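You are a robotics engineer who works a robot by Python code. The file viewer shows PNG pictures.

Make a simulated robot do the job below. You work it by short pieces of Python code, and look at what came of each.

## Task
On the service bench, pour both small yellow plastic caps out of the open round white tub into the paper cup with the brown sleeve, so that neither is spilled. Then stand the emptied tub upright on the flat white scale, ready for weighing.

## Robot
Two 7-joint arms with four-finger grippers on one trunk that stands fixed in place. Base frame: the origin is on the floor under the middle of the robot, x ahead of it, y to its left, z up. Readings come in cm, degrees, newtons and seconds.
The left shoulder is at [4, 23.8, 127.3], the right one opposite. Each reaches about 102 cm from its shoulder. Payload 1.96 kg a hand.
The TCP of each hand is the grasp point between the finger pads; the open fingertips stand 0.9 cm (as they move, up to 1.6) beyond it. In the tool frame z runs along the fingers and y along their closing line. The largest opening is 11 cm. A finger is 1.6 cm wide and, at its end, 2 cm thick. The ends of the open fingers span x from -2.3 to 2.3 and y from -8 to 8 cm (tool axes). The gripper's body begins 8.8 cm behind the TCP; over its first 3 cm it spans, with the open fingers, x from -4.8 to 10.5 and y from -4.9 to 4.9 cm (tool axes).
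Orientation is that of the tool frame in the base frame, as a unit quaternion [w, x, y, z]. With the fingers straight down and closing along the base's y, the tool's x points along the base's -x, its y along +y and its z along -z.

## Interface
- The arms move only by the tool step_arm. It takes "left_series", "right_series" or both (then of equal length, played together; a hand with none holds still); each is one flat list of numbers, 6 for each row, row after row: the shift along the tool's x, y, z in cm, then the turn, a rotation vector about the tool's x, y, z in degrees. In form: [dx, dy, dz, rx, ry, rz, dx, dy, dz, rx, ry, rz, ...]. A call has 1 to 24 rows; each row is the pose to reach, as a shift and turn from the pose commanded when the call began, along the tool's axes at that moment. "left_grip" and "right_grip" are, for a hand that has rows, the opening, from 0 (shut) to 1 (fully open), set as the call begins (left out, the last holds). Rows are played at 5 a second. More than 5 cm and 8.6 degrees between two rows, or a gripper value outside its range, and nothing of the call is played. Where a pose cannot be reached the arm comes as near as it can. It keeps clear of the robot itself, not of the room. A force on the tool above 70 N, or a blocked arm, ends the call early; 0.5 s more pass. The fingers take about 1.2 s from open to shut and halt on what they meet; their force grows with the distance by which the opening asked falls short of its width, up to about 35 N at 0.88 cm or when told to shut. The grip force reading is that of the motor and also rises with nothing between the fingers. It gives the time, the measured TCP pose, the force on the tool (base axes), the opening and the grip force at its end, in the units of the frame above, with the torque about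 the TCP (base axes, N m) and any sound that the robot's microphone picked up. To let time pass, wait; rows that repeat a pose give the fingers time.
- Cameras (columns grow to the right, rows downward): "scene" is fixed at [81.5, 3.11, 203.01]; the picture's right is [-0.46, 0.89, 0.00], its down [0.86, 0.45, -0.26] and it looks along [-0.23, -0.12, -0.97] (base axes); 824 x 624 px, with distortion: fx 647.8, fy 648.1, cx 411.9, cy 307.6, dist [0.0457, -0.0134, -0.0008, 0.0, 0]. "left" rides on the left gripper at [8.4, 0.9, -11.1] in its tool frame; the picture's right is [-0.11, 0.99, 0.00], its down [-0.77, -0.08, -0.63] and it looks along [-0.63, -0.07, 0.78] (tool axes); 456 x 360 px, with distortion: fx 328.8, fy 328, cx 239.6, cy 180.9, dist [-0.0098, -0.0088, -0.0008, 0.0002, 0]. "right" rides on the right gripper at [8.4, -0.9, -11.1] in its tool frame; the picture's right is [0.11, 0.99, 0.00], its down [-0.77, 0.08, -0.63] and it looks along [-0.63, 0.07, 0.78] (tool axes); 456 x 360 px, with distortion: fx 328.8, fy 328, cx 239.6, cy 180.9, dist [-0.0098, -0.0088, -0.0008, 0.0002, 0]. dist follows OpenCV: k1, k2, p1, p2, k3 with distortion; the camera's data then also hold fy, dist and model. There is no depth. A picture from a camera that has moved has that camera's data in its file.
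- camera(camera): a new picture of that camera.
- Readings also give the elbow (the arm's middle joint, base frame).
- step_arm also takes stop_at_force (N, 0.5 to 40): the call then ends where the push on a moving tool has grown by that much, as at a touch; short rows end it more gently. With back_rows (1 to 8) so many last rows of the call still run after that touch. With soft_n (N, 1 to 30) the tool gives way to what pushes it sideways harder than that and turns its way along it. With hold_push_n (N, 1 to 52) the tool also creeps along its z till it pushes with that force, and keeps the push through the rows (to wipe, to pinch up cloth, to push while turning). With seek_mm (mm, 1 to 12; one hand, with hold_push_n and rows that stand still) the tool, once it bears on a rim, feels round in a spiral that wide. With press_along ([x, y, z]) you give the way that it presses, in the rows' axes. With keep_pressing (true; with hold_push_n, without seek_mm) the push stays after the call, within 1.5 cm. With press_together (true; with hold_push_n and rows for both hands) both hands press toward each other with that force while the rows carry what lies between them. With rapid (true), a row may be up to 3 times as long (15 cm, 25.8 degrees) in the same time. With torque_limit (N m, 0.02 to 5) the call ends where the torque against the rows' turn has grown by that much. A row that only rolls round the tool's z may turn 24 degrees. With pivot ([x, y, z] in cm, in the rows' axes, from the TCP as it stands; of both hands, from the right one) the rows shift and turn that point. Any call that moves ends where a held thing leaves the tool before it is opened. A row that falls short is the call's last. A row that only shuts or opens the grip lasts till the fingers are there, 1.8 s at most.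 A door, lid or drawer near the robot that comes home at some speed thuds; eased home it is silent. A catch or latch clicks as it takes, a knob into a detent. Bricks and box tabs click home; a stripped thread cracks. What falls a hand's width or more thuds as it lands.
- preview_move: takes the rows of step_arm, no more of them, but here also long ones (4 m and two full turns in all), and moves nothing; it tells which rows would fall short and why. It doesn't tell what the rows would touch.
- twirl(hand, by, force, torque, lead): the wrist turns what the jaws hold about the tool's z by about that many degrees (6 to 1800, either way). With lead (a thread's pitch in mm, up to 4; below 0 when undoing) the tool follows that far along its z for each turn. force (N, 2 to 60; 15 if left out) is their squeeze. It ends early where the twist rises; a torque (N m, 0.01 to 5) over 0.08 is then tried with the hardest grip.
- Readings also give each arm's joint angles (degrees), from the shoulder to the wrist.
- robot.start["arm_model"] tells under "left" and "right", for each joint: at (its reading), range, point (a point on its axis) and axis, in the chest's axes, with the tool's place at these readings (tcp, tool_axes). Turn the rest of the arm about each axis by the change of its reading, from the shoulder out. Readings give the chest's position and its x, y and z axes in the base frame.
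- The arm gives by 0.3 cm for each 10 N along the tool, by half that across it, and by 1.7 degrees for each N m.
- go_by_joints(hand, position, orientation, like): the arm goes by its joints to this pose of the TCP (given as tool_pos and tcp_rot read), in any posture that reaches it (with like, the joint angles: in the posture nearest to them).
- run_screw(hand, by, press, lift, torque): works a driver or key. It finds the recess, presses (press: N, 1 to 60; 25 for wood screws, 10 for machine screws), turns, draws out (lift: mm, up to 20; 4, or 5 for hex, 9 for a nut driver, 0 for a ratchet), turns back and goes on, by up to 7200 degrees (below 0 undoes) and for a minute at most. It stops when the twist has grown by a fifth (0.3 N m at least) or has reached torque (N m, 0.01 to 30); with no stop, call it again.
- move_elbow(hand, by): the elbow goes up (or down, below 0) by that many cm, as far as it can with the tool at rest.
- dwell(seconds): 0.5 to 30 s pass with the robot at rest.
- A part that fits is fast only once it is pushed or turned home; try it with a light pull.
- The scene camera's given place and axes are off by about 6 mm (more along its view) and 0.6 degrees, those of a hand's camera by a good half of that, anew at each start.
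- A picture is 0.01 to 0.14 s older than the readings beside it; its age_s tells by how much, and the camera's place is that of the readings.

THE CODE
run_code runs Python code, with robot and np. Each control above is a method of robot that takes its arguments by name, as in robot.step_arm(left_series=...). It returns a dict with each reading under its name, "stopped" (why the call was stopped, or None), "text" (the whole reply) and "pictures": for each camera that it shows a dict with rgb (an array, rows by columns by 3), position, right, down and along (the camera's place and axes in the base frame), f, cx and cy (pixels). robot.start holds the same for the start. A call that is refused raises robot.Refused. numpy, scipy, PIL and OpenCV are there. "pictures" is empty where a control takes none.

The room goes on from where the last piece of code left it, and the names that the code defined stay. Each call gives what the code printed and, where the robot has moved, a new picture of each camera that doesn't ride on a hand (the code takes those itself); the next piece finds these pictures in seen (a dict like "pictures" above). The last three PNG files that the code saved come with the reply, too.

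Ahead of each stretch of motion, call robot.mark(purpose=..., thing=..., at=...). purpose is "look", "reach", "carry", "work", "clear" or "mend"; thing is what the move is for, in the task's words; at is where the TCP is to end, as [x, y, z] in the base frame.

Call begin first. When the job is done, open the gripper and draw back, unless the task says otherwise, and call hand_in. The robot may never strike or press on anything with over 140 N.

Request:
begin()

```text
The code runs in /workdir/runs/start0.
clock: 0.0
left_tool_pos: [35.1, 10.09, 137.83]
left_tcp_rot: [-0.001, 0.08, 0.997, 0.0]
left_ft_force: [-0.6, -0.7, -0.2]
left_torque: [0.0, 0.01, 0.0]
left_opening: 11.0
left_grip_force: 0.1
left_joint angles: [125.9, 30.2, -75.8, 116.7, -92.0, 127.3, -139.1]
left_elbow: [35.7, 43.47, 151.58]
right_tool_pos: [38.1, -23.43, 132.36]
right_tcp_rot: [0.0, 0.08, 0.997, 0.001]
right_ft_force: [0.1, 0.3, 0.1]
right_torque: [0.02, -0.03, 0.0]
right_opening: 10.99
right_grip_force: 0.0
right_joint angles: [122.7, 49.4, -81.5, 123.4, -100.9, 131.6, -138.3]
right_elbow: [29.87, -55.47, 144.55]
chest position: [-0.04, 0.0, 127.29]
chest axes: [[1.0, 0.0, 0.0], [0.0, 1.0, 0.0], [0.0, 0.0, 1.0]]
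at 0 s; pictures: scene
```

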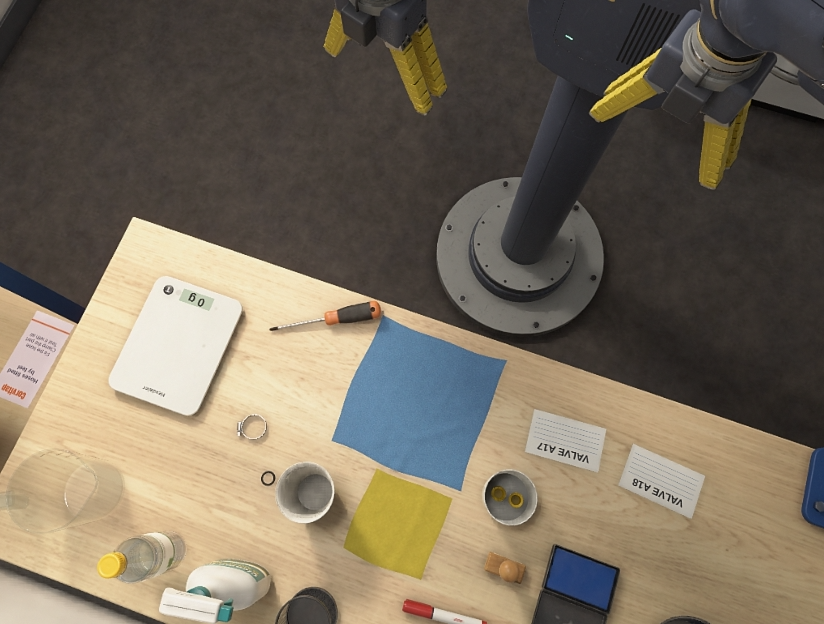

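```python
from PIL import Image
import cv2, json
s=robot.start
print(s.keys())
print(s['arm_model'])
p=s['pictures']['scene']
print({k:v for k,v in p.items() if k!='rgb'})
im=Image.fromarray(p['rgb'])
im.crop((240,420,580,624)).resize((1360,816),Image.BICUBIC).save('a.png')
for c in ['left','right']:
    r=robot.camera(camera=c)
    print({k:v for k,v in r['pictures'][c].items() if k!='rgb'})
    Image.fromarray(r['pictures'][c]['rgb']).resize((912,720),Image.BICUBIC).save(c+'.png')
```

```text
dict_keys(['stopped', 'text', 'clock', 'left_tool_pos', 'left_tcp_rot', 'left_ft_force', 'left_torque', 'left_opening', 'left_grip_force', 'left_joint angles', 'left_elbow', 'right_tool_pos', 'right_tcp_rot', 'right_ft_force', 'right_torque', 'right_opening', 'right_grip_force', 'right_joint angles', 'right_elbow', 'chest position', 'chest axes', 'pictures', 'arm_model'])
{'left': {'at': [125.9, 30.24, -75.76, 116.72, -91.98, 127.29, -139.05], 'range': [[-66.0, 170.0], [-23.0, 147.0], [-147.0, 147.0], [2.0, 144.0], [-164.0, 164.0], [-164.0, 164.0], [-172.0, 172.0]], 'point': [[4.0, 16.11, 0.0], [4.0, 23.83, 0.0], [13.29, 30.52, 6.73], [35.8, 43.34, 24.03], [37.25, 32.88, 28.51], [35.14, 10.12, 33.31], [35.14, 10.11, 27.81]], 'axis': [[0.0, -1.0, 0.0], [-0.5864, 0.0, 0.81], [-0.6998, -0.5036, -0.5066], [0.6687, -0.2125, -0.7125], [0.0903, 0.9744, -0.2058], [0.6639, 0.5572, 0.4988], [0.0006, 0.0017, 1.0]], 'slides': [False, False, False, False, False, False, False], 'tcp': [35.13, 10.08, 10.53], 'tool_axes': [[-0.9875, 0.1578, 0.0003], [0.1578, 0.9875, -0.0018], [-0.0006, -0.0017, -1.0]]}, 'right': {'at': [122.66, 49.35, -81.47, 123.36, -100.87, 131.61, -138.27], 'range': [[-66.0, 170.0], [-23.0, 147.0], [-147.0, 147.0], [2.0, 144.0], [-164.0, 164.0], [-164.0, 164.0], [-172.0, 172.0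]], 'point': [[4.0, -16.11, 0.0], [4.0, -23.83, 0.0], [11.28, -33.9, 4.67], [30.09, -55.28, 17.31], [34.36, -45.7, 21.98], [38.08, -23.39, 27.81], [38.07, -23.38, 22.31]], 'axis': [[0.0, -1.0, 0.0], [0.5397, 0.0, -0.8419], [0.5484, -0.7587, 0.3516], [-0.6285, -0.0967, 0.7718], [0.1591, 0.9553, 0.2492], [-0.4653, 0.7312, -0.4988], [-0.0003, 0.0016, -1.0]], 'slides': [False, False, False, False, False, False, False], 'tcp': [38.07, -23.35, 5.02], 'tool_axes': [[-0.987, 0.1606, 0.0006], [0.1606, 0.987, 0.0015], [-0.0003, 0.0016, -1.0]]}}
{'position': array([ 81.5 ,   3.11, 203.01]), 'right': array([-0.4639,  0.8859,  0.    ]), 'down': array([ 0.8559,  0.4482, -0.2578]), 'along': array([-0.2284, -0.1196, -0.9662]), 'f': 647.8, 'cx': 411.9, 'cy': 307.6, 'fy': 648.1, 'dist': array([ 0.0457, -0.0134, -0.0008,  0.    ,  0.    ]), 'model': 'radial', 'age_s': 0.117}
{'position': array([ 27.06,  12.32, 148.88]), 'right': array([ 0.2629,  0.9648, -0.003 ]), 'down': array([ 0.7499, -0.2024,  0.6298]), 'along': array([ 0.6071, -0.1679, -0.7767]), 'f': 328.8, 'cx': 239.6, 'cy': 180.9, 'fy': 328.0, 'dist': array([-0.0098, -0.0088, -0.0008,  0.0002,  0.    ]), 'model': 'radial', 'age_s': 0.031}
{'position': array([ 29.75, -22.94, 143.41]), 'right': array([5.450e-02, 9.985e-01, 5.000e-04]), 'down': array([ 0.7758, -0.0426,  0.6295]), 'along': array([ 0.6286, -0.0338, -0.777 ]), 'f': 328.8, 'cx': 239.6, 'cy': 180.9, 'fy': 328.0, 'dist': array([-0.0098, -0.0088, -0.0008,  0.0002,  0.    ]), 'model': 'radial', 'age_s': 0.027}
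at 0 s; pictures: a.png, left.png, right.png
```

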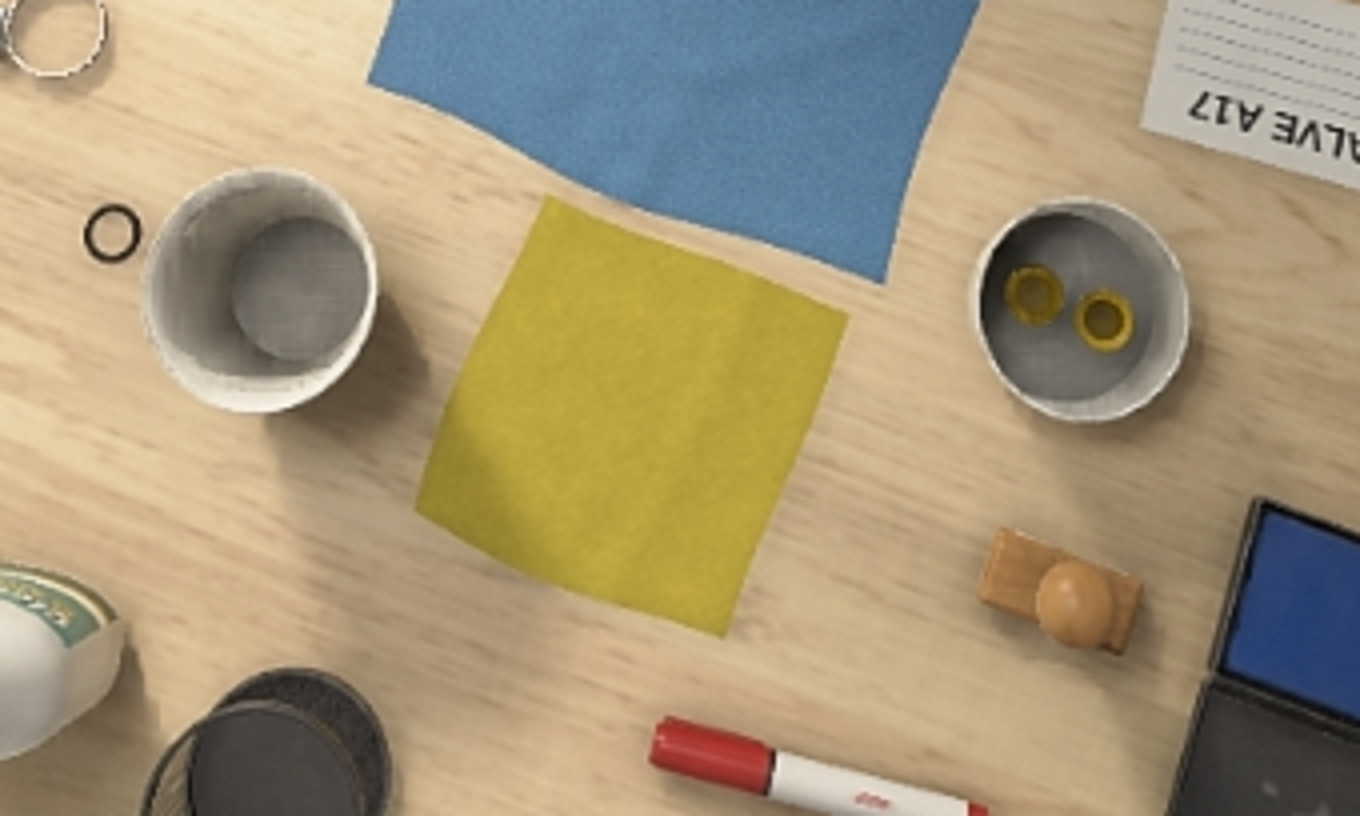

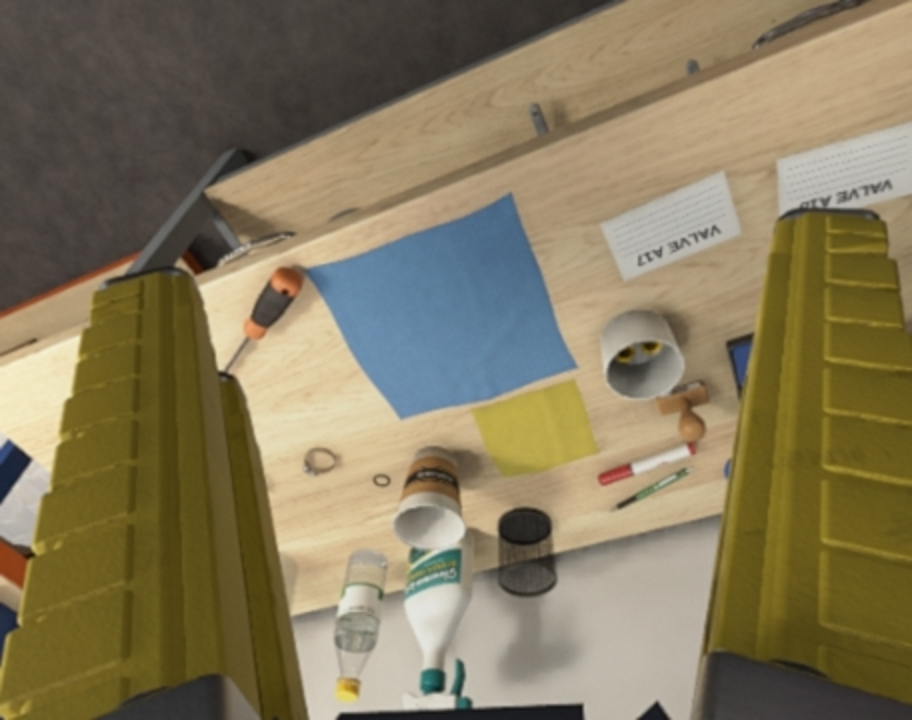

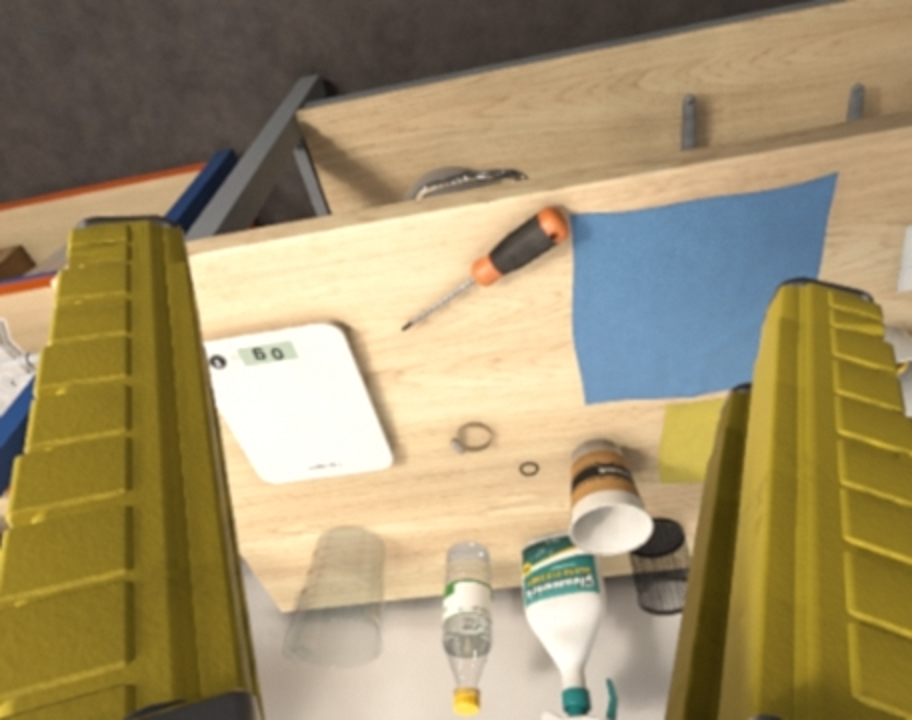

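```python
from scipy.spatial.transform import Rotation as Rot
from scipy.optimize import least_squares
S0=s['pictures']['scene']
L0=robot.camera(camera='left')['pictures']['left']
R0=robot.camera(camera='right')['pictures']['right']
def Kof(p): return np.array([[p['f'],0,p['cx']],[0,p['fy'],p['cy']],[0,0,1.]])
def Rof(p): return np.array([p['right'],p['down'],p['along']]).T
def ray(p,uv):
    n=cv2.undistortPoints(np.array([[uv]],float),Kof(p),np.array(p['dist'],float))[0,0]
    d=Rof(p)@np.array([n[0],n[1],1.]); return np.array(p['position'],float),d/np.linalg.norm(d)
def proj(p,X):
    X=np.atleast_2d(np.array(X,float)); c=(X-p['position'])@Rof(p)
    uv,_=cv2.projectPoints(c,np.zeros(3),np.zeros(3),Kof(p),np.array(p['dist'],float)); return uv[:,0]
def onz(p,uv,z):
    o,d=ray(p,uv); return o+d*(z-o[2])/d[2]
def tri(obs):
    A=np.zeros((3,3));b=np.zeros(3);rs=[ray(p,uv) for p,uv in obs]
    for o,d in rs:
        M=np.eye(3)-np.outer(d,d);A+=M;b+=M@o
    X=np.linalg.solve(A,b)
    return X.round(2),[round(float(np.linalg.norm(np.cross(X-o,d))),2) for o,d in rs]
def crop(p,box,k,name,marks=None):
    im=Image.fromarray(p['rgb']).crop(box).resize(((box[2]-box[0])*k,(box[3]-box[1])*k),Image.BICUBIC)
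    a=np.array(im)
    if marks is not None:
        for uv in marks:
            cv2.circle(a,(int(round((uv[0]+.5-box[0])*k)),int(round((uv[1]+.5-box[1])*k))),1,(255,0,0),-1)
    Image.fromarray(a).save(name)
print('blue c1',tri([(S0,(505.5,360.5)),(L0,(255.5,96.5)),(R0,(418,86.5))]))
print('blue c2',tri([(S0,(332,440.5)),(L0,(200.5,209)),(R0,(293,201.5))]))
print('blue c3',tri([(S0,(461,490.5)),(L0,(288.5,184))]))
print('oring',tri([(S0,(267.7,478)),(L0,(190.3,239.6)),(R0,(264.3,234))]))
print('tip',tri([(S0,(270,329)),(R0,(201,164.5))]))
crop(L0,(280,140,370,230),10,'a.png')
crop(L0,(170,205,260,295),10,'b.png')
crop(R0,(260,205,350,295),10,'c.png')
```

```text
blue c1 (array([55.15,  7.97, 87.13]), [0.42, 0.2, 0.24])
blue c2 (array([ 81.94, -13.06,  87.1 ]), [0.59, 0.32, 0.34])
blue c3 (array([78.93, 10.74, 87.76]), [0.51, 0.51])
oring (array([ 92.49, -19.78,  87.28]), [0.65, 0.38, 0.38])
tip (array([ 69.86, -32.73,  87.59]), [0.49, 0.49])
at 0 s; pictures: a.png, b.png, c.png
```

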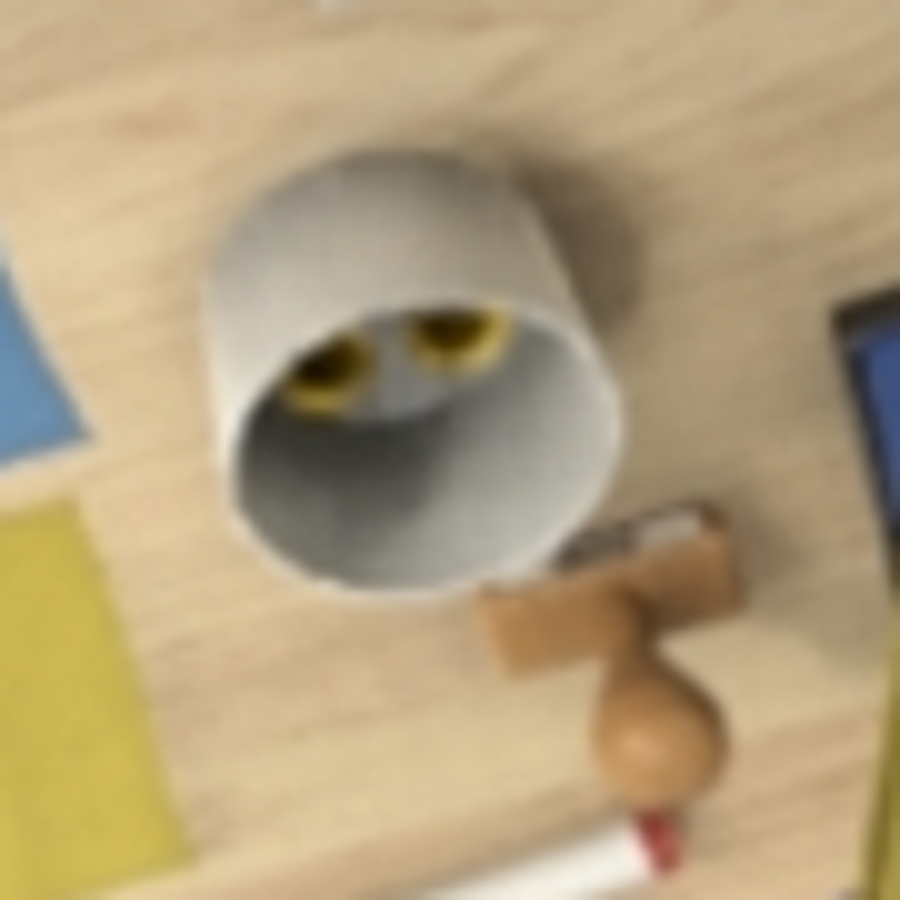

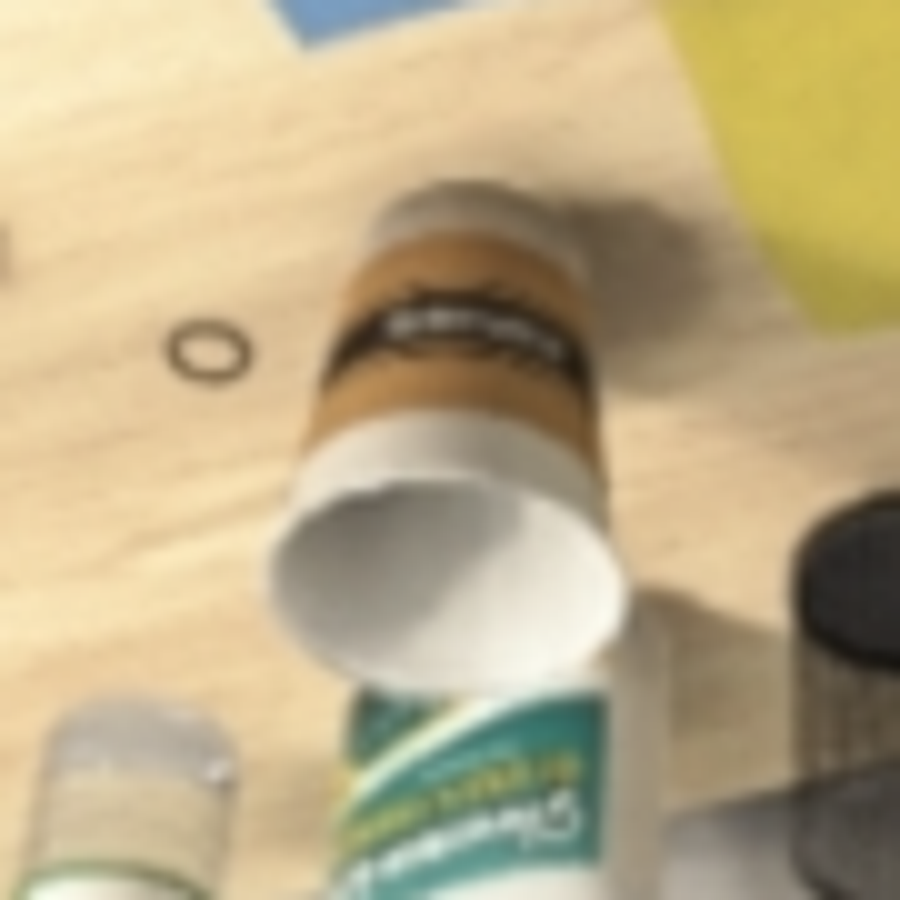

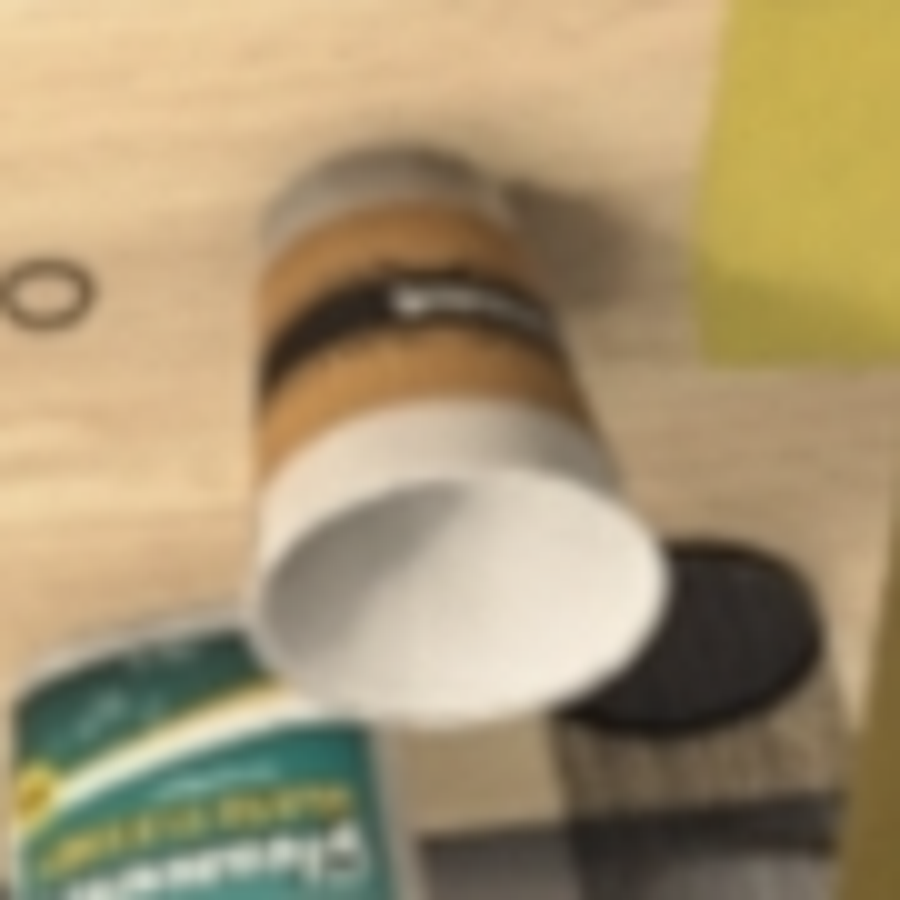

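```python
def un(box,k,pts): return [(box[0]+x/k-.5,box[1]+y/k-.5) for x,y in pts]
def fitcirc(obs,x0):
    def f(v):
        r=[]
        for p,pts in obs:
            for uv in pts:
                X=onz(p,uv,v[2]); r.append(np.hypot(X[0]-v[0],X[1]-v[1])-v[3])
        return r
    o=least_squares(f,x0); return o.x.round(2),np.round(o.fun,2)
tubS=un((240,420),4,[(969,305),(1080,197),(1191,310),(1080,423),(1000,232),(1158,231),(1160,389),(1002,389)])
tubL=un((280,140),10,[(222,470),(390,602),(624,420),(470,292),(300,338),(560,550),(270,560),(580,330)])
cupS=un((240,420),4,[(141,290),(260,167),(381,285),(258,414),(177,203),(347,203),(345,376),(173,375)])
cupL=un((170,205),10,[(266,575),(440,475),(630,595),(460,698),(330,665),(580,670),(320,503),(570,512)])
cupR=un((260,205),10,[(250,605),(470,468),(670,580),(450,728),(310,690),(600,680),(320,510),(610,497)])
print('tub',fitcirc([(S0,tubS),(L0,tubL)],[77,18,94,4.5]))
print('cup',fitcirc([(S0,cupS),(L0,cupL),(R0,cupR)],[90,-12,99,4.5]))
print('cup LR',fitcirc([(L0,cupL),(R0,cupR)],[90,-12,99,4.5]))
print('LR only')
print('blue c1',tri([(L0,(255.5,96.5)),(R0,(418,86.5))]))
print('blue c2',tri([(L0,(200.5,209)),(R0,(293,201.5))]))
print('oring',tri([(L0,(190.3,239.6)),(R0,(264.3,234))]))
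for uv in [(160,274),(245,302),(193,418),(106,386),(176,346),(168,290),(196,300)]: print(uv,onz(S0,uv,89.2).round(1))
for n,uv in dict(corner=(134,217),edge=(800,446),stamp=(505,567),pad1=(554,544),pad2=(620,570),pad3=(542,588),back=(0,560),back2=(150,620)).items(): print(n,onz(S0,uv,87.2).round(1))
print('stamp knob',tri([(S0,(508.5,570.5)),(L0,(345.5,213.5))]))
print('bottle cap',tri([(S0,(111,565)),(L0,(173.5,346)),(R0,(233,352))]))
crop(S0,(90,255,270,435),5,'a.png')
crop(S0,(0,430,360,624),4,'b.png')
crop(R0,(90,145,210,255),8,'c.png')
```

```text
tub (array([76.28, 17.84, 93.36,  4.42]), array([-0.27, -0.23,  0.39,  0.14, -0.48,  0.19,  0.29, -0.02,  0.37,
        0.08, -0.49, -0.04,  0.31, -0.17,  0.22, -0.28]))
cup (array([ 90.55, -11.34,  98.55,   4.57]), array([-0.39, -0.26,  0.49,  0.26, -0.38,  0.11,  0.56, -0.2 ,  0.26,
        0.1 , -0.36, -0.25, -0.05, -0.33,  0.26, -0.26,  0.34, -0.14,
       -0.26,  0.44,  0.23,  0.01,  0.16, -0.34]))
cup LR (array([ 90.47, -11.59,  98.62,   4.55]), array([ 0.01,  0.18, -0.07, -0.31, -0.29, -0.17,  0.15, -0.01,  0.12,
       -0.14, -0.  ,  0.45,  0.07,  0.19,  0.  , -0.17]))
LR only
blue c1 (array([55.22,  7.77, 87.07]), [0.05, 0.05])
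blue c2 (array([ 81.92, -13.36,  87.17]), [0.13, 0.13])
oring (array([ 92.35, -20.09,  87.44]), [0.19, 0.19])
(160, 274) [ 70.4 -54.8  89.2]
(245, 302) [ 67.7 -38.3  89.2]
(193, 418) [ 89.7 -35.3  89.2]
(106, 386) [ 91.9 -51.7  89.2]
(176, 346) [ 80.3 -44.9  89.2]
(168, 290) [ 72.3 -51.8  89.2]
(196, 300) [ 71.5 -46.4  89.2]
corner [ 62.9 -66.4  87.2]
edge [45.  59.6 87.2]
stamp [86.5 23.2 87.2]
pad1 [79.4 28.9 87.2]
pad2 [78.  40.1 87.2]
pad3 [86.5 29.9 87.2]
back [123.7 -51.3  87.2]
back2 [120.1 -24.5  87.2]
stamp knob (array([86.37, 22.28, 93.65]), [0.45, 0.45])
bottle cap (array([109.74, -28.52, 108.53]), [0.64, 0.35, 0.43])
at 0 s; pictures: a.png, b.png, c.png
```

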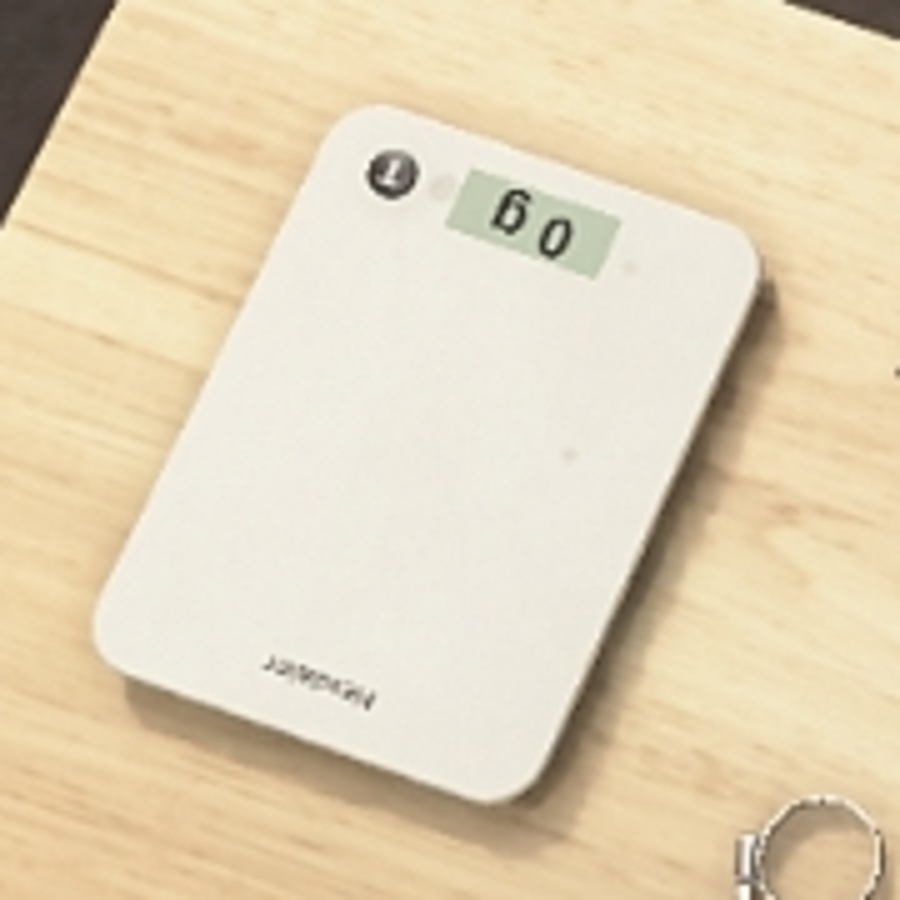

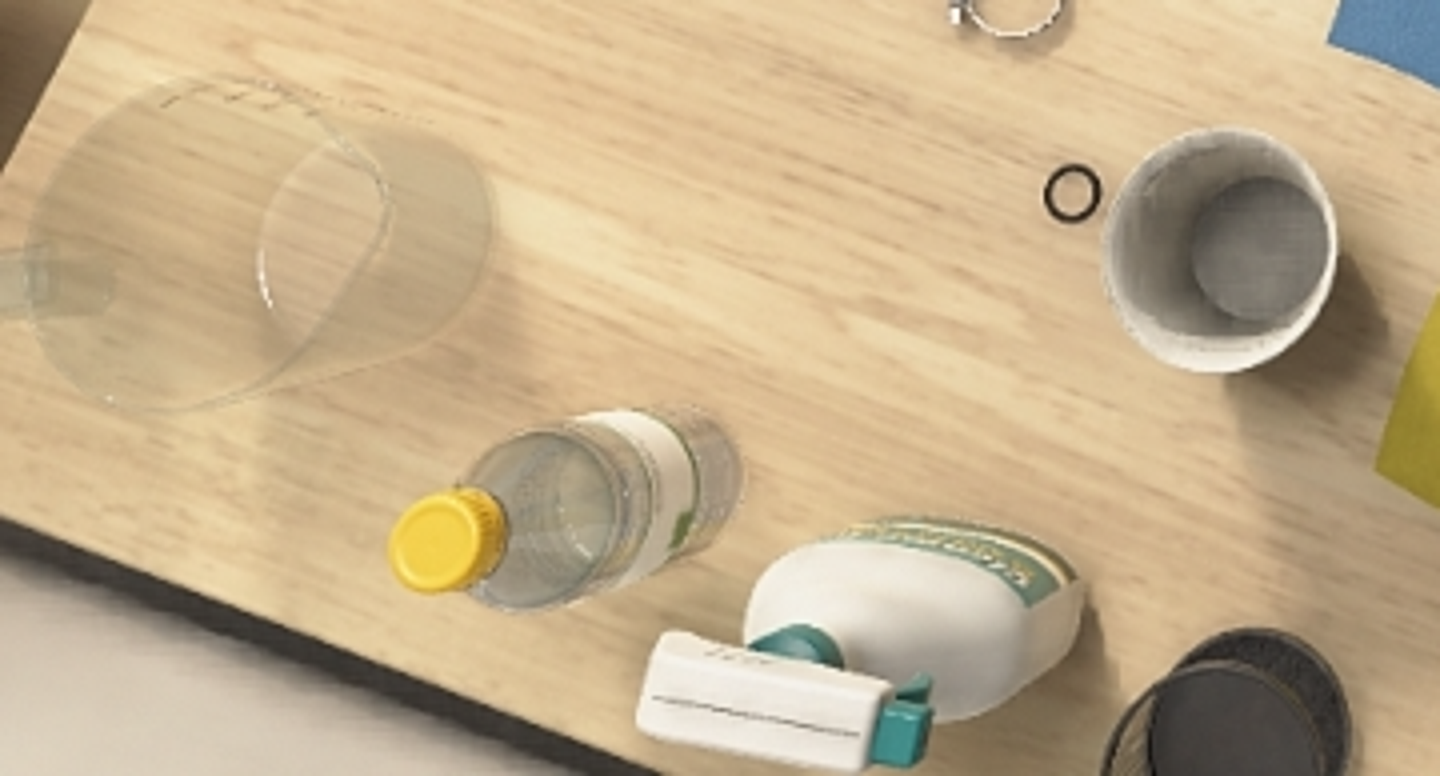

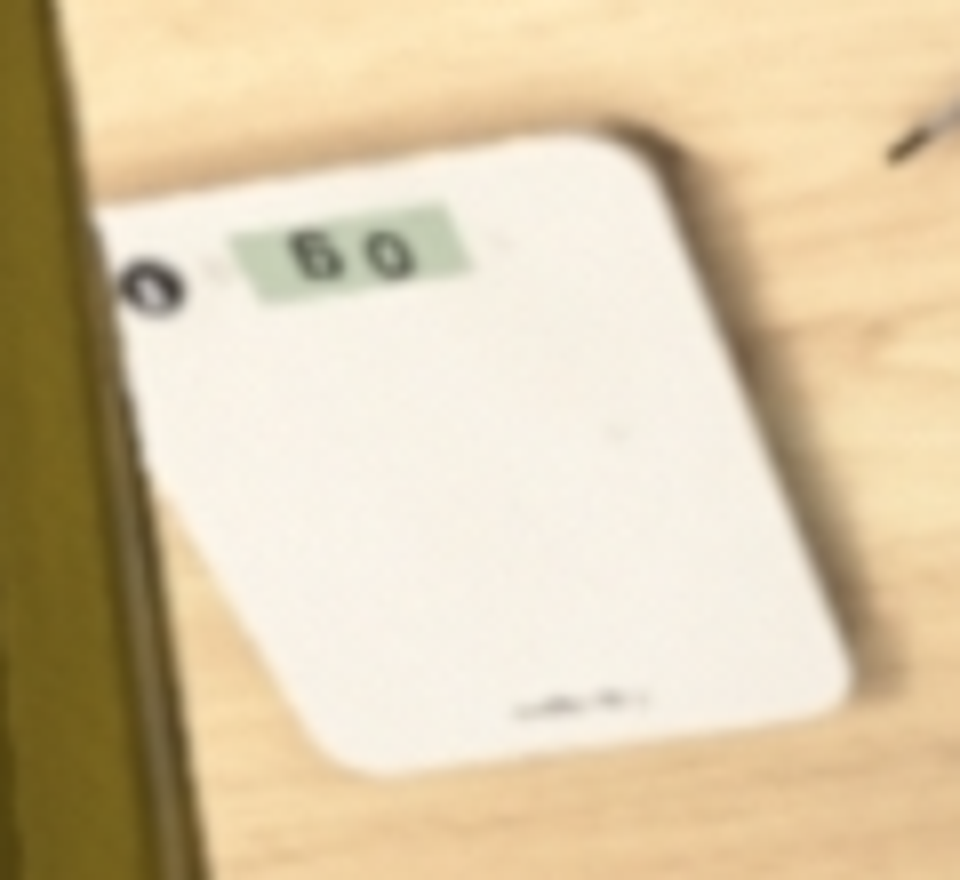

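```python
crop(S0,(570,0,824,200),5,'a.png')
crop(S0,(300,0,480,130),6,'b.png')
Image.fromarray(R0['rgb']).resize((1368,1080),Image.BICUBIC).save('c.png')
```

```text
at 0 s; pictures: a.png, b.png, c.png
```

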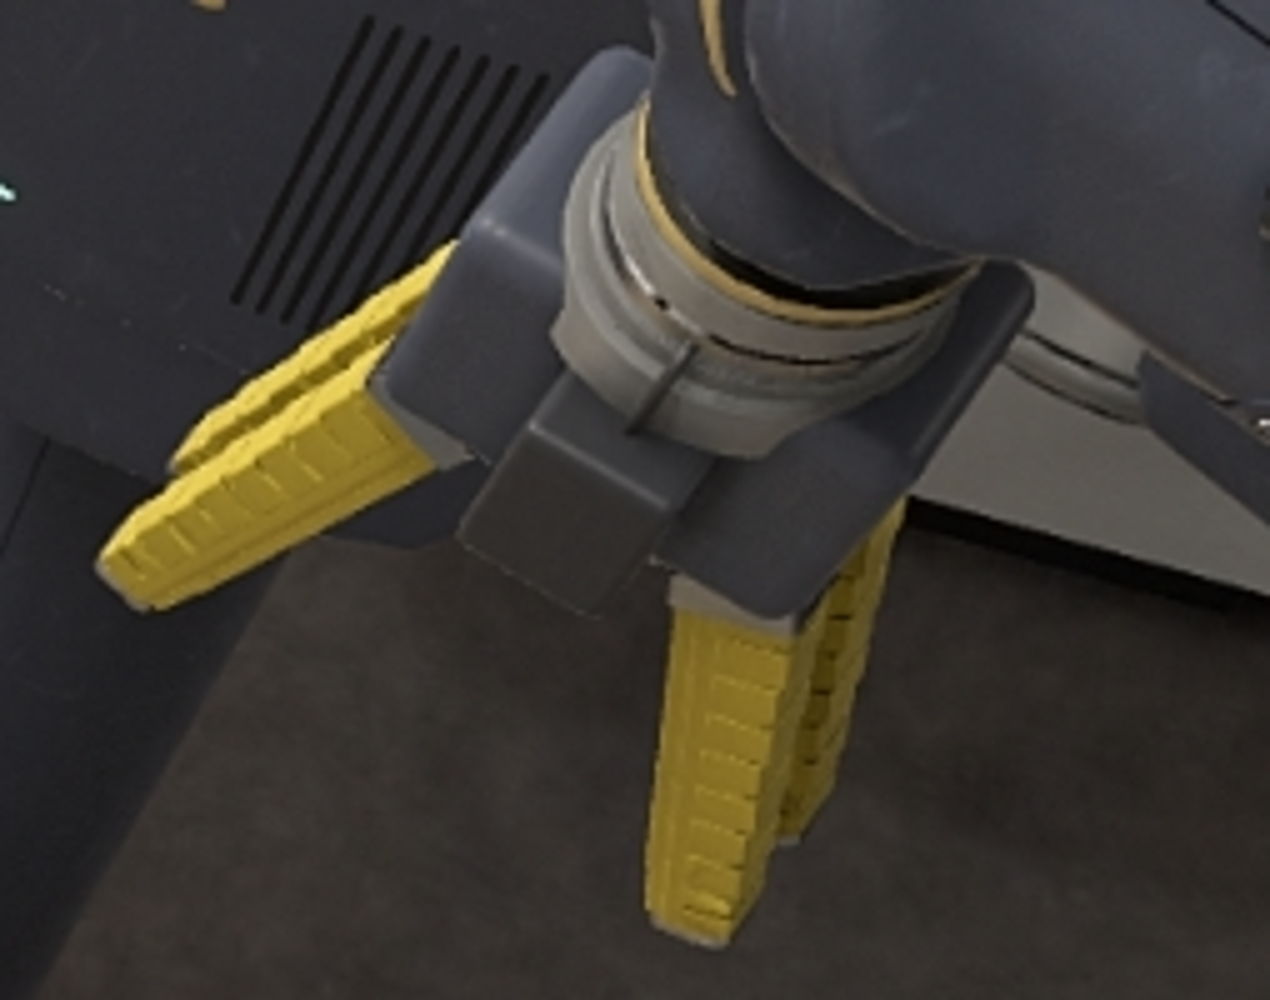

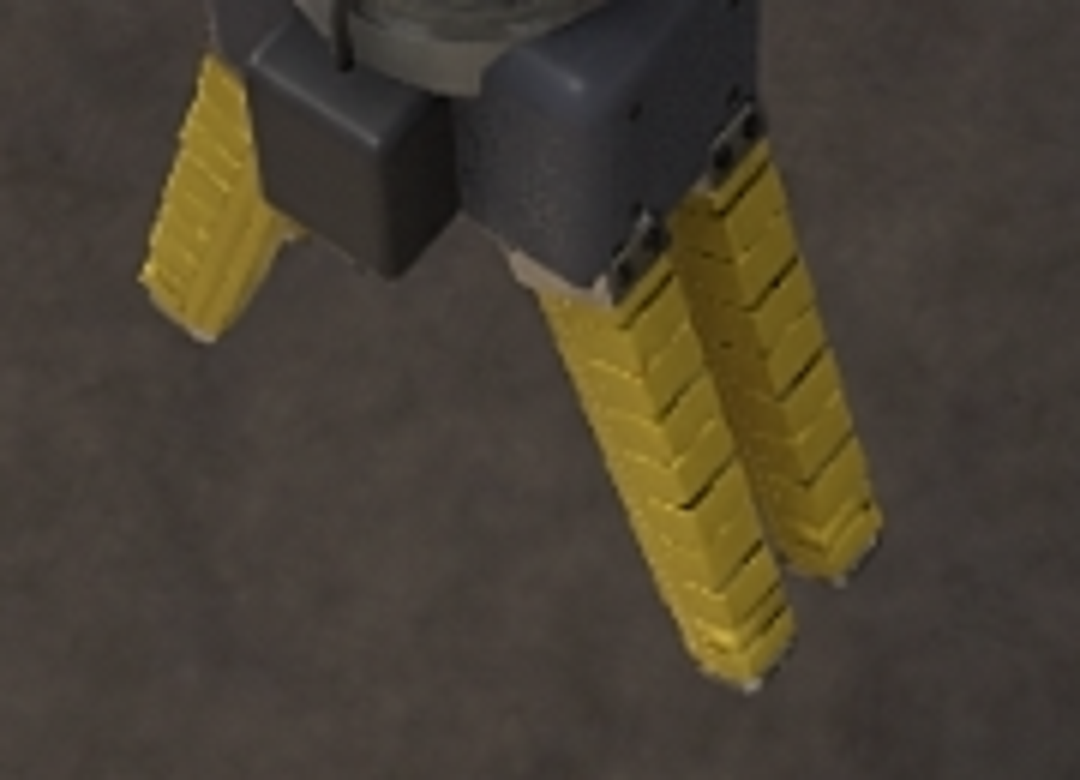

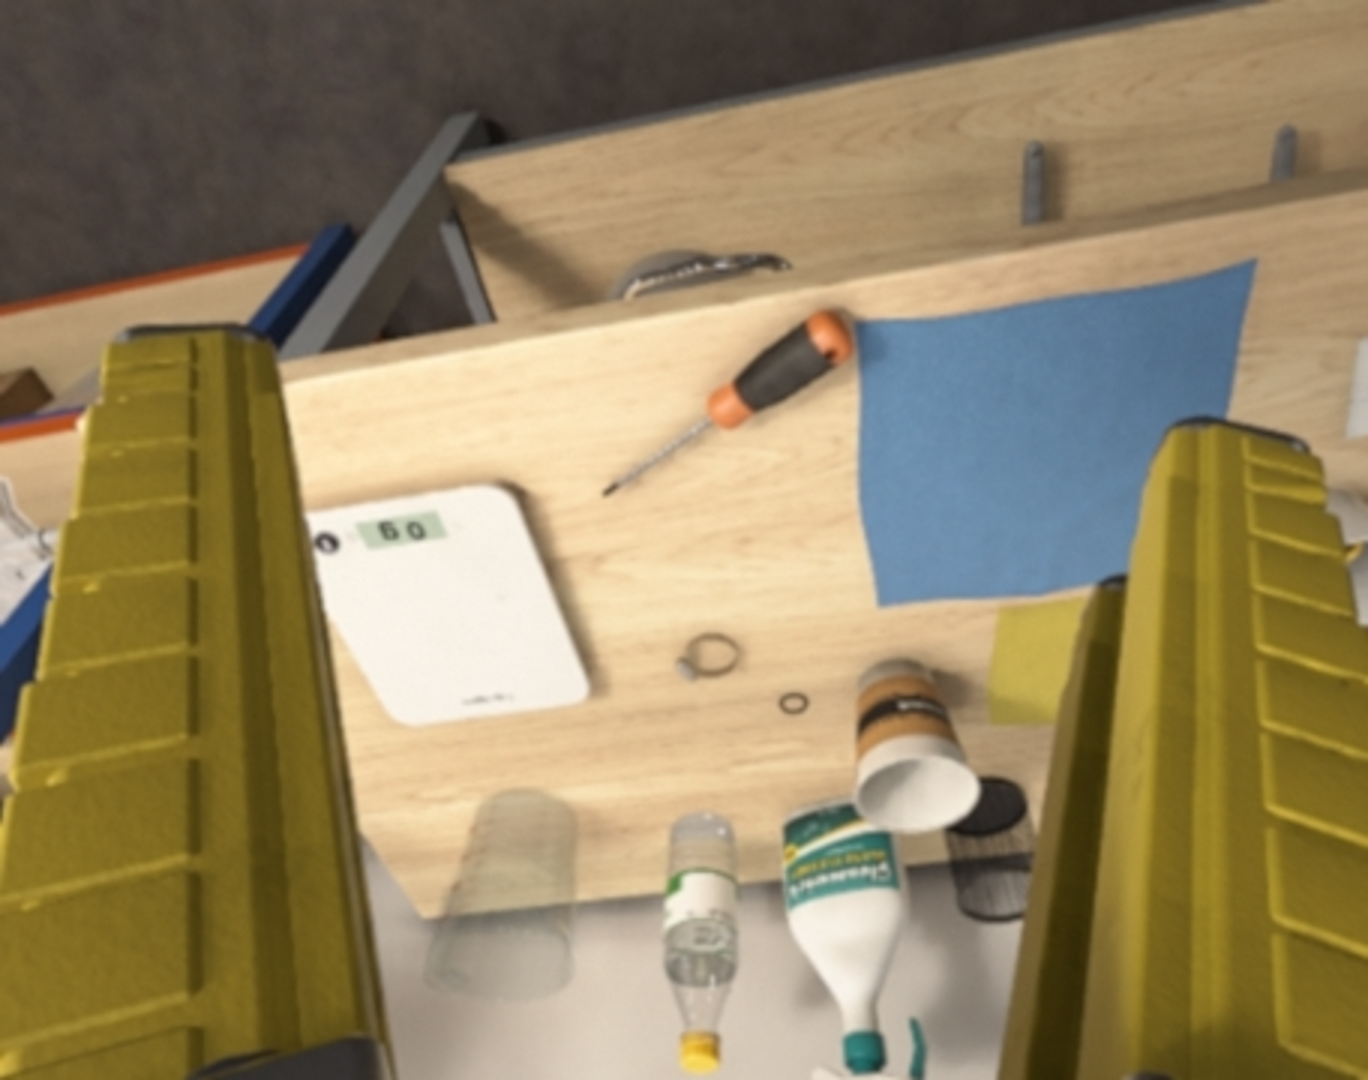

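```python
def Rq(q): return Rot.from_quat([q[1],q[2],q[3],q[0]]).as_matrix()
def pose(r,h='right'): return np.array(r[h+'_tool_pos'],float),Rq(r[h+'_tcp_rot'])
def toolray(p,uv,P,R):
    o,d=ray(p,uv); return R.T@(o-P),R.T@d
Pr,Rr=pose(s); Pl,Rl=pose(s,'left')
for uv in [(272,345),(105,345),(310,600),(345,850),(375,1040),(1175,435),(1310,455),(1160,700),(1135,1070),(1140,490),(1085,1070)]:
    o,d=toolray(R0,(uv[0]/3-.5,uv[1]/3-.5),Pr,Rr)
    print(uv,[(o+d*(x-o[0])/d[0]).round(2) for x in (0.7,2.3,3.3)])
print('scene left hand')
for uv in [(160,608),(100,570),(440,468),(365,385),(648,910),(735,935),(672,605),(795,635),(175,470),(800,840)]:
    o,d=toolray(S0,un((570,0),5,[uv])[0],Pl,Rl)
    print(uv,[(o+d*(x-o[0])/d[0]).round(2) for x in (-2.3,-3.3,0.7)])
```

```text
(272, 345) [array([ 0.7 , -6.79,  2.27]), array([ 2.3 , -5.54, -0.53]), array([ 3.3 , -4.76, -2.27])]
(105, 345) [array([ 0.7 , -9.02,  1.83]), array([ 2.3 , -7.3 , -0.88]), array([ 3.3 , -6.23, -2.57])]
(310, 600) [array([ 0.7 , -4.5 , -3.14]), array([ 2.3 , -3.73, -4.8 ]), array([ 3.3 , -3.25, -5.84])]
(345, 850) [array([ 0.7 , -3.25, -6.18]), array([ 2.3 , -2.74, -7.2 ]), array([ 3.3 , -2.42, -7.84])]
(375, 1040) [array([ 0.7 , -2.58, -7.75]), array([ 2.3 , -2.21, -8.44]), array([ 3.3 , -1.98, -8.87])]
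(1175, 435) [array([0.7 , 7.17, 2.09]), array([ 2.3 ,  5.49, -0.66]), array([ 3.3 ,  4.44, -2.39])]
(1310, 455) [array([0.7 , 9.31, 1.87]), array([ 2.3 ,  7.18, -0.84]), array([ 3.3 ,  5.85, -2.54])]
(1160, 700) [array([ 0.7 ,  4.85, -3.69]), array([ 2.3 ,  3.66, -5.23]), array([ 3.3 ,  2.92, -6.2 ])]
(1135, 1070) [array([ 0.7 ,  3.23, -7.7 ]), array([ 2.3 ,  2.38, -8.4 ]), array([ 3.3 ,  1.85, -8.84])]
(1140, 490) [array([0.7 , 6.03, 0.45]), array([ 2.3 ,  4.59, -1.97]), array([ 3.3 ,  3.69, -3.47])]
(1085, 1070) [array([ 0.7 ,  2.82, -7.71]), array([ 2.3 ,  2.06, -8.41]), array([ 3.3 ,  1.58, -8.85])]
scene left hand
(160, 608) [array([-2.3 , -5.96,  1.06]), array([-3.3 , -5.82, -0.43]), array([ 0.7 , -6.4 ,  5.54])]
(100, 570) [array([-2.3 , -7.58,  1.06]), array([-3.3 , -7.4 , -0.44]), array([ 0.7 , -8.13,  5.53])]
(440, 468) [array([-2.3 , -2.34, -7.69]), array([-3.3 , -2.28, -8.99]), array([ 0.7 , -2.53, -3.81])]
(365, 385) [array([-2.3 , -4.45, -8.6 ]), array([-3.3 , -4.34, -9.88]), array([ 0.7 , -4.78, -4.78])]
(648, 910) [array([-2.3 ,  6.68,  0.97]), array([-3.3 ,  6.54, -0.52]), array([0.7 , 7.09, 5.43])]
(735, 935) [array([-2.3 ,  8.4 ,  0.09]), array([-3.3 ,  8.22, -1.38]), array([0.7 , 8.93, 4.49])]
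(672, 605) [array([-2.3 ,  2.89, -7.78]), array([-3.3 ,  2.83, -9.08]), array([ 0.7 ,  3.05, -3.91])]
(795, 635) [array([-2.3 ,  5.05, -8.84]), array([ -3.3 ,   4.95, -10.11]), array([ 0.7 ,  5.35, -5.03])]
(175, 470) [array([-2.3 , -7.07, -3.34]), array([-3.3 , -6.9 , -4.73]), array([ 0.7 , -7.58,  0.83])]
(800, 840) [array([-2.3 ,  7.91, -3.75]), array([-3.3 ,  7.74, -5.14]), array([0.7 , 8.41, 0.39])]
at 0 s; pictures: none, as the robot has not moved
```

```python
M=s['arm_model']['right']; CH=np.array(s['chest position'])
q0=np.array(M['at']); LIM=np.array(M['range']); PT=np.array(M['point']); AX=np.array(M['axis']); AX/=np.linalg.norm(AX,axis=1)[:,None]
T0=np.array(M['tool_axes']).T
def fk(q,full=False):
    R=np.eye(3);t=np.zeros(3);pts=[]
    for i in range(7):
        pts.append(R@PT[i]+t+CH)
        Ri=Rot.from_rotvec(AX[i]*np.radians(q[i]-q0[i])).as_matrix()
        t=t+R@(PT[i]-Ri@PT[i]);R=R@Ri
    P=R@np.array(M['tcp'])+t+CH
    return (P,R@T0,np.array(pts)) if full else (P,R@T0)
def ik(P,R,qs,w=0.004):
    def f(q):
        p,r=fk(q)
        return np.r_[p-P,20*Rot.from_matrix(r@R.T).as_rotvec(),w*(q-qs)]
    o=least_squares(f,np.clip(qs,LIM[:,0]+1.1,LIM[:,1]-1.1),bounds=(LIM[:,0]+1,LIM[:,1]-1),xtol=1e-4,ftol=1e-4)
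    return o.x,np.linalg.norm(o.fun[:6])
def RV(v): return Rot.from_rotvec(np.radians(v)).as_matrix()
def side(yaw,pitch,camup=True):
    y,p=np.radians([yaw,pitch]); z=np.array([np.cos(y)*np.cos(p),np.sin(y)*np.cos(p),-np.sin(p)])
    x=np.array([np.cos(y)*np.sin(p),np.sin(y)*np.sin(p),np.cos(p)])*(1 if camup else -1)
    return np.array([x,np.cross(z,x),z]).T
np.set_printoptions(suppress=True,linewidth=160,precision=2)
rng=np.random.default_rng(0)
for yaw in (10,30):
  for cu,pt in ((True,22),(False,45)):
    print(yaw,cu)
    for k in range(7):
        qs=q0 if k==0 else rng.uniform(LIM[:,0],LIM[:,1])
        q,e=ik(np.array([75,17,90.8]),side(yaw,pt,cu),qs)
        if e<0.5: print(k,q.round(0),round(e,2),fk(q,True)[2][3].round(0))
```

```text
10 True
1 [ 64.  -3. -95.  70. 154.  75.  72.] 0.01 [ 43. -18. 108.]
10 False
0 [  77.   -6. -103.   65. -163.   70. -117.] 0.01 [ 46. -16. 117.]
1 [  77.   -6. -103.   65. -163.   70. -117.] 0.01 [ 46. -16. 117.]
2 [  87.   -9. -121.   65. -149.   60. -102.] 0.01 [ 47. -14. 123.]
3 [  95.  -16. -138.   65. -136.   48.  -87.] 0.02 [ 46. -10. 128.]
4 [ 40. -22. -29.  65.   7. -82.  51.] 0.02 [32. -6. 98.]
5 [ 49. -12. -50.  65.  24. -85.  68.] 0.01 [ 37. -12. 101.]
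30 True
6 [  40.   -3.  -51.   74.   10.  -46. -135.] 0.01 [ 34. -19.  95.]
30 False
0 [  73.    1.  -95.   69. -156.   56. -137.] 0.01 [ 46. -21. 114.]
1 [  98.  -14. -146.   69.   52.  -24.  112.] 0.0 [ 46. -12. 131.]
2 [ 38. -22. -19.  69. 155.  79. 154.] 0.02 [32. -6. 97.]
4 [ 38. -22. -19.  69.  20. -79.  19.] 0.01 [32. -6. 97.]
5 [ 38. -22. -19.  69.  20. -79.  19.] 0.01 [32. -6. 97.]
at 0 s; pictures: none, as the robot has not moved
```

```python
def wrap(a): return (np.array(a)+180)%360-180
def ik3(P,R,j3,sg):
    best=None
    for j5 in (-120,0,120):
      for j7 in (-90,90):
        def full(v): return np.r_[v[:2],j3,v[2:]]
        def f(v):
            p,r=fk(full(v)); return np.r_[p-P,20*Rot.from_matrix(r@R.T).as_rotvec()]
        o=least_squares(f,[60,5,60,j5,sg*60,j7],method='lm',xtol=1e-3,ftol=1e-3)
        q=wrap(full(o.x))
        if np.linalg.norm(o.fun)<.1 and q[5]*sg>0 and q[3]>0: return q
def show(n,P,R):
    print(n)
    for j3 in (-50,-75,-100):
        a=[ik3(np.array(P,float),R,j3,sg) for sg in (1,-1)]
        print('   ',[None if q is None else q.round(0) for q in a], None if a[0] is None else fk(a[0],True)[2][3].round(0))
import time;t=time.time()
for yaw in (10,30,45): show(f'grasp {yaw}',[75,17,90.8],side(yaw,22))
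show('prepour L',[87,-5,102],side(5,22))
show('prepour R',[87,-18,102],side(15,22))
show('scale -15',[80,-45,93],side(-15,22))
show('scale 0',[80,-45,93],side(0,22))
print(time.time()-t)
```

```text
grasp 10
    [array([ 38., -11., -50.,  70., 135.,  63.,  37.]), array([  38.,  -11.,  -50.,   70.,  -11.,  -63., -109.])] [ 32. -13.  95.]
    [array([ 52.,  -4., -75.,  70., 145.,  72.,  56.]), array([ 52.,  -4., -75.,  70.,   5., -72., -84.])] [ 39. -18. 101.]
    [array([  67.,   -3., -100.,   70.,  157.,   76.,   76.]), array([  67.,   -3., -100.,   70.,   19.,  -76.,  -62.])] [ 44. -18. 109.]
grasp 30
    [array([ 40.,  -3., -50.,  74., 166.,  46.,  20.]), array([  40.,   -3.,  -50.,   74.,   10.,  -46., -136.])] [ 34. -19.  95.]
    [array([ 53.,   4., -75.,  74., 164.,  48.,  50.]), array([  53.,    4.,  -75.,   74.,    9.,  -48., -105.])] [ 40. -24. 101.]
    [array([  68.,    5., -100.,   74.,  163.,   49.,   78.]), array([  68.,    5., -100.,   74.,    9.,  -49.,  -77.])] [ 45. -24. 110.]
grasp 45
    [array([  43.,    1.,  -50.,   72., -161.,   37.,   -5.]), array([  43.,    1.,  -50.,   72.,   38.,  -37., -166.])] [ 35. -22.  96.]
    [array([  55.,    7.,  -75.,   72., -169.,   29.,   32.]), array([  55.,    7.,  -75.,   72.,   25.,  -29., -133.])] [ 41. -26. 103.]
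    [array([  69.,    8., -100.,   72.,  171.,   26.,   78.]), array([  69.,    8., -100.,   72.,    4.,  -26.,  -89.])] [ 45. -27. 111.]
prepour L
    [array([ 54.,  10., -50.,  76., 161.,  65.,  32.]), array([  54.,   10.,  -50.,   76.,   16.,  -65., -113.])] [ 41. -29. 103.]
    [array([ 67.,  17., -75.,  76., 168.,  64.,  54.]), array([ 67.,  17., -75.,  76.,  22., -64., -91.])] [ 44. -33. 111.]
    [array([  80.,   17., -100.,   76.,  174.,   61.,   75.]), array([  80.,   17., -100.,   76.,   27.,  -61.,  -72.])] [ 46. -34. 120.]
prepour R
    [array([  54.,   27.,  -50.,   80., -171.,   47.,   22.]), array([  54.,   27.,  -50.,   80.,   34.,  -47., -133.])] [ 38. -42. 105.]
    [array([  67.,   33.,  -75.,   80., -172.,   41.,   48.]), array([  67.,   33.,  -75.,   80.,   29.,  -41., -111.])] [ 40. -45. 113.]
    [array([  81.,   34., -100.,   80., -179.,   36.,   76.]), array([  81.,   34., -100.,   80.,   20.,  -36.,  -85.])] [ 42. -46. 120.]
scale -15
    [array([ 42.,  45., -50.,  84., 163.,  54.,  55.]), array([ 42.,  45., -50.,  84.,  12., -54., -96.])] [ 28. -53. 104.]
    [array([ 56.,  49., -75.,  84., 163.,  55.,  73.]), array([ 56.,  49., -75.,  84.,  12., -55., -77.])] [ 30. -55. 111.]
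    [array([  71.,   50., -100.,   84.,  162.,   56.,   90.]), array([  71.,   50., -100.,   84.,   12.,  -56.,  -60.])] [ 33. -56. 117.]
scale 0
    [array([  42.,   49.,  -50.,   81., -176.,   33.,   46.]), array([  42.,   49.,  -50.,   81.,   20.,  -33., -117.])] [ 26. -56. 106.]
    [array([ 56.,  53., -75.,  81., 172.,  31.,  73.]), array([ 56.,  53., -75.,  81.,   8., -31., -91.])] [ 28. -57. 112.]
    [array([  71.,   54., -100.,   81.,  161.,   33.,   97.]), array([  71.,   54., -100.,   81.,   -3.,  -33.,  -66.])] [ 31. -58. 117.]
1.0487165451049805
at 0 s; pictures: none, as the robot has not moved
```

```python
YAW,PIT=25,21
Rg=side(YAW,PIT); hd=np.array([np.cos(np.radians(YAW)),np.sin(np.radians(YAW)),0])
tub=np.array([76.2,17.6,87.2])
Ppre=tub-hd*11+[0,0,11.5]
qpre=ik3(Ppre,Rg,-85,-1); print(Ppre,qpre)
for u in np.linspace(0,1,11):
    q=q0+(qpre-q0)*u; p,r,pts=fk(q,True)
    d=(Ppre-Pr)/np.linalg.norm(Ppre-Pr)
    print(round(u,1),p.round(0),r[:,2],'wrist',pts[5].round(0),'elbow',pts[3].round(0),round(np.linalg.norm(np.cross(p-Pr,d)),1))
```

```text
[66.23 12.95 98.7 ] [ 60.65  12.56 -85.   102.07  18.76 -77.78 -82.79]
0.0 [ 38. -23. 132.] [-0.  0. -1.] wrist [ 38. -23. 155.] elbow [ 30. -55. 145.] 0.1
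0.1 [ 40. -16. 129.] [-0.08  0.22 -0.97] wrist [ 42. -21. 152.] elbow [ 34. -53. 143.] 3.5
0.2 [ 41.  -8. 128.] [-0.19  0.46 -0.87] wrist [ 45. -18. 148.] elbow [ 37. -51. 140.] 8.5
0.3 [ 42.  -0. 128.] [-0.27  0.69 -0.67] wrist [ 48. -16. 143.] elbow [ 40. -49. 137.] 14.2
0.4 [ 44.   7. 129.] [-0.28  0.87 -0.41] wrist [ 50. -13. 138.] elbow [ 42. -46. 133.] 19.2
0.5 [ 48.  12. 130.] [-0.18  0.97 -0.14] wrist [ 52. -10. 133.] elbow [ 44. -44. 129.] 22.6
0.6 [ 53.  15. 129.] [0.04 1.   0.06] wrist [ 52.  -8. 128.] elbow [ 45. -41. 124.] 23.7
0.7 [ 59.  17. 125.] [0.32 0.94 0.13] wrist [ 52.  -5. 122.] elbow [ 45. -39. 120.] 21.9
0.8 [ 64.  17. 118.] [0.59 0.81 0.05] wrist [ 51.  -2. 117.] elbow [ 45. -36. 115.] 17.0
0.9 [ 67.  15. 109.] [ 0.77  0.62 -0.13] wrist [ 49.   1. 112.] elbow [ 44. -33. 111.] 9.4
1.0 [66. 13. 99.] [ 0.85  0.39 -0.36] wrist [ 47.   4. 107.] elbow [ 42. -30. 106.] 0.0
at 0 s; pictures: none, as the robot has not moved
```

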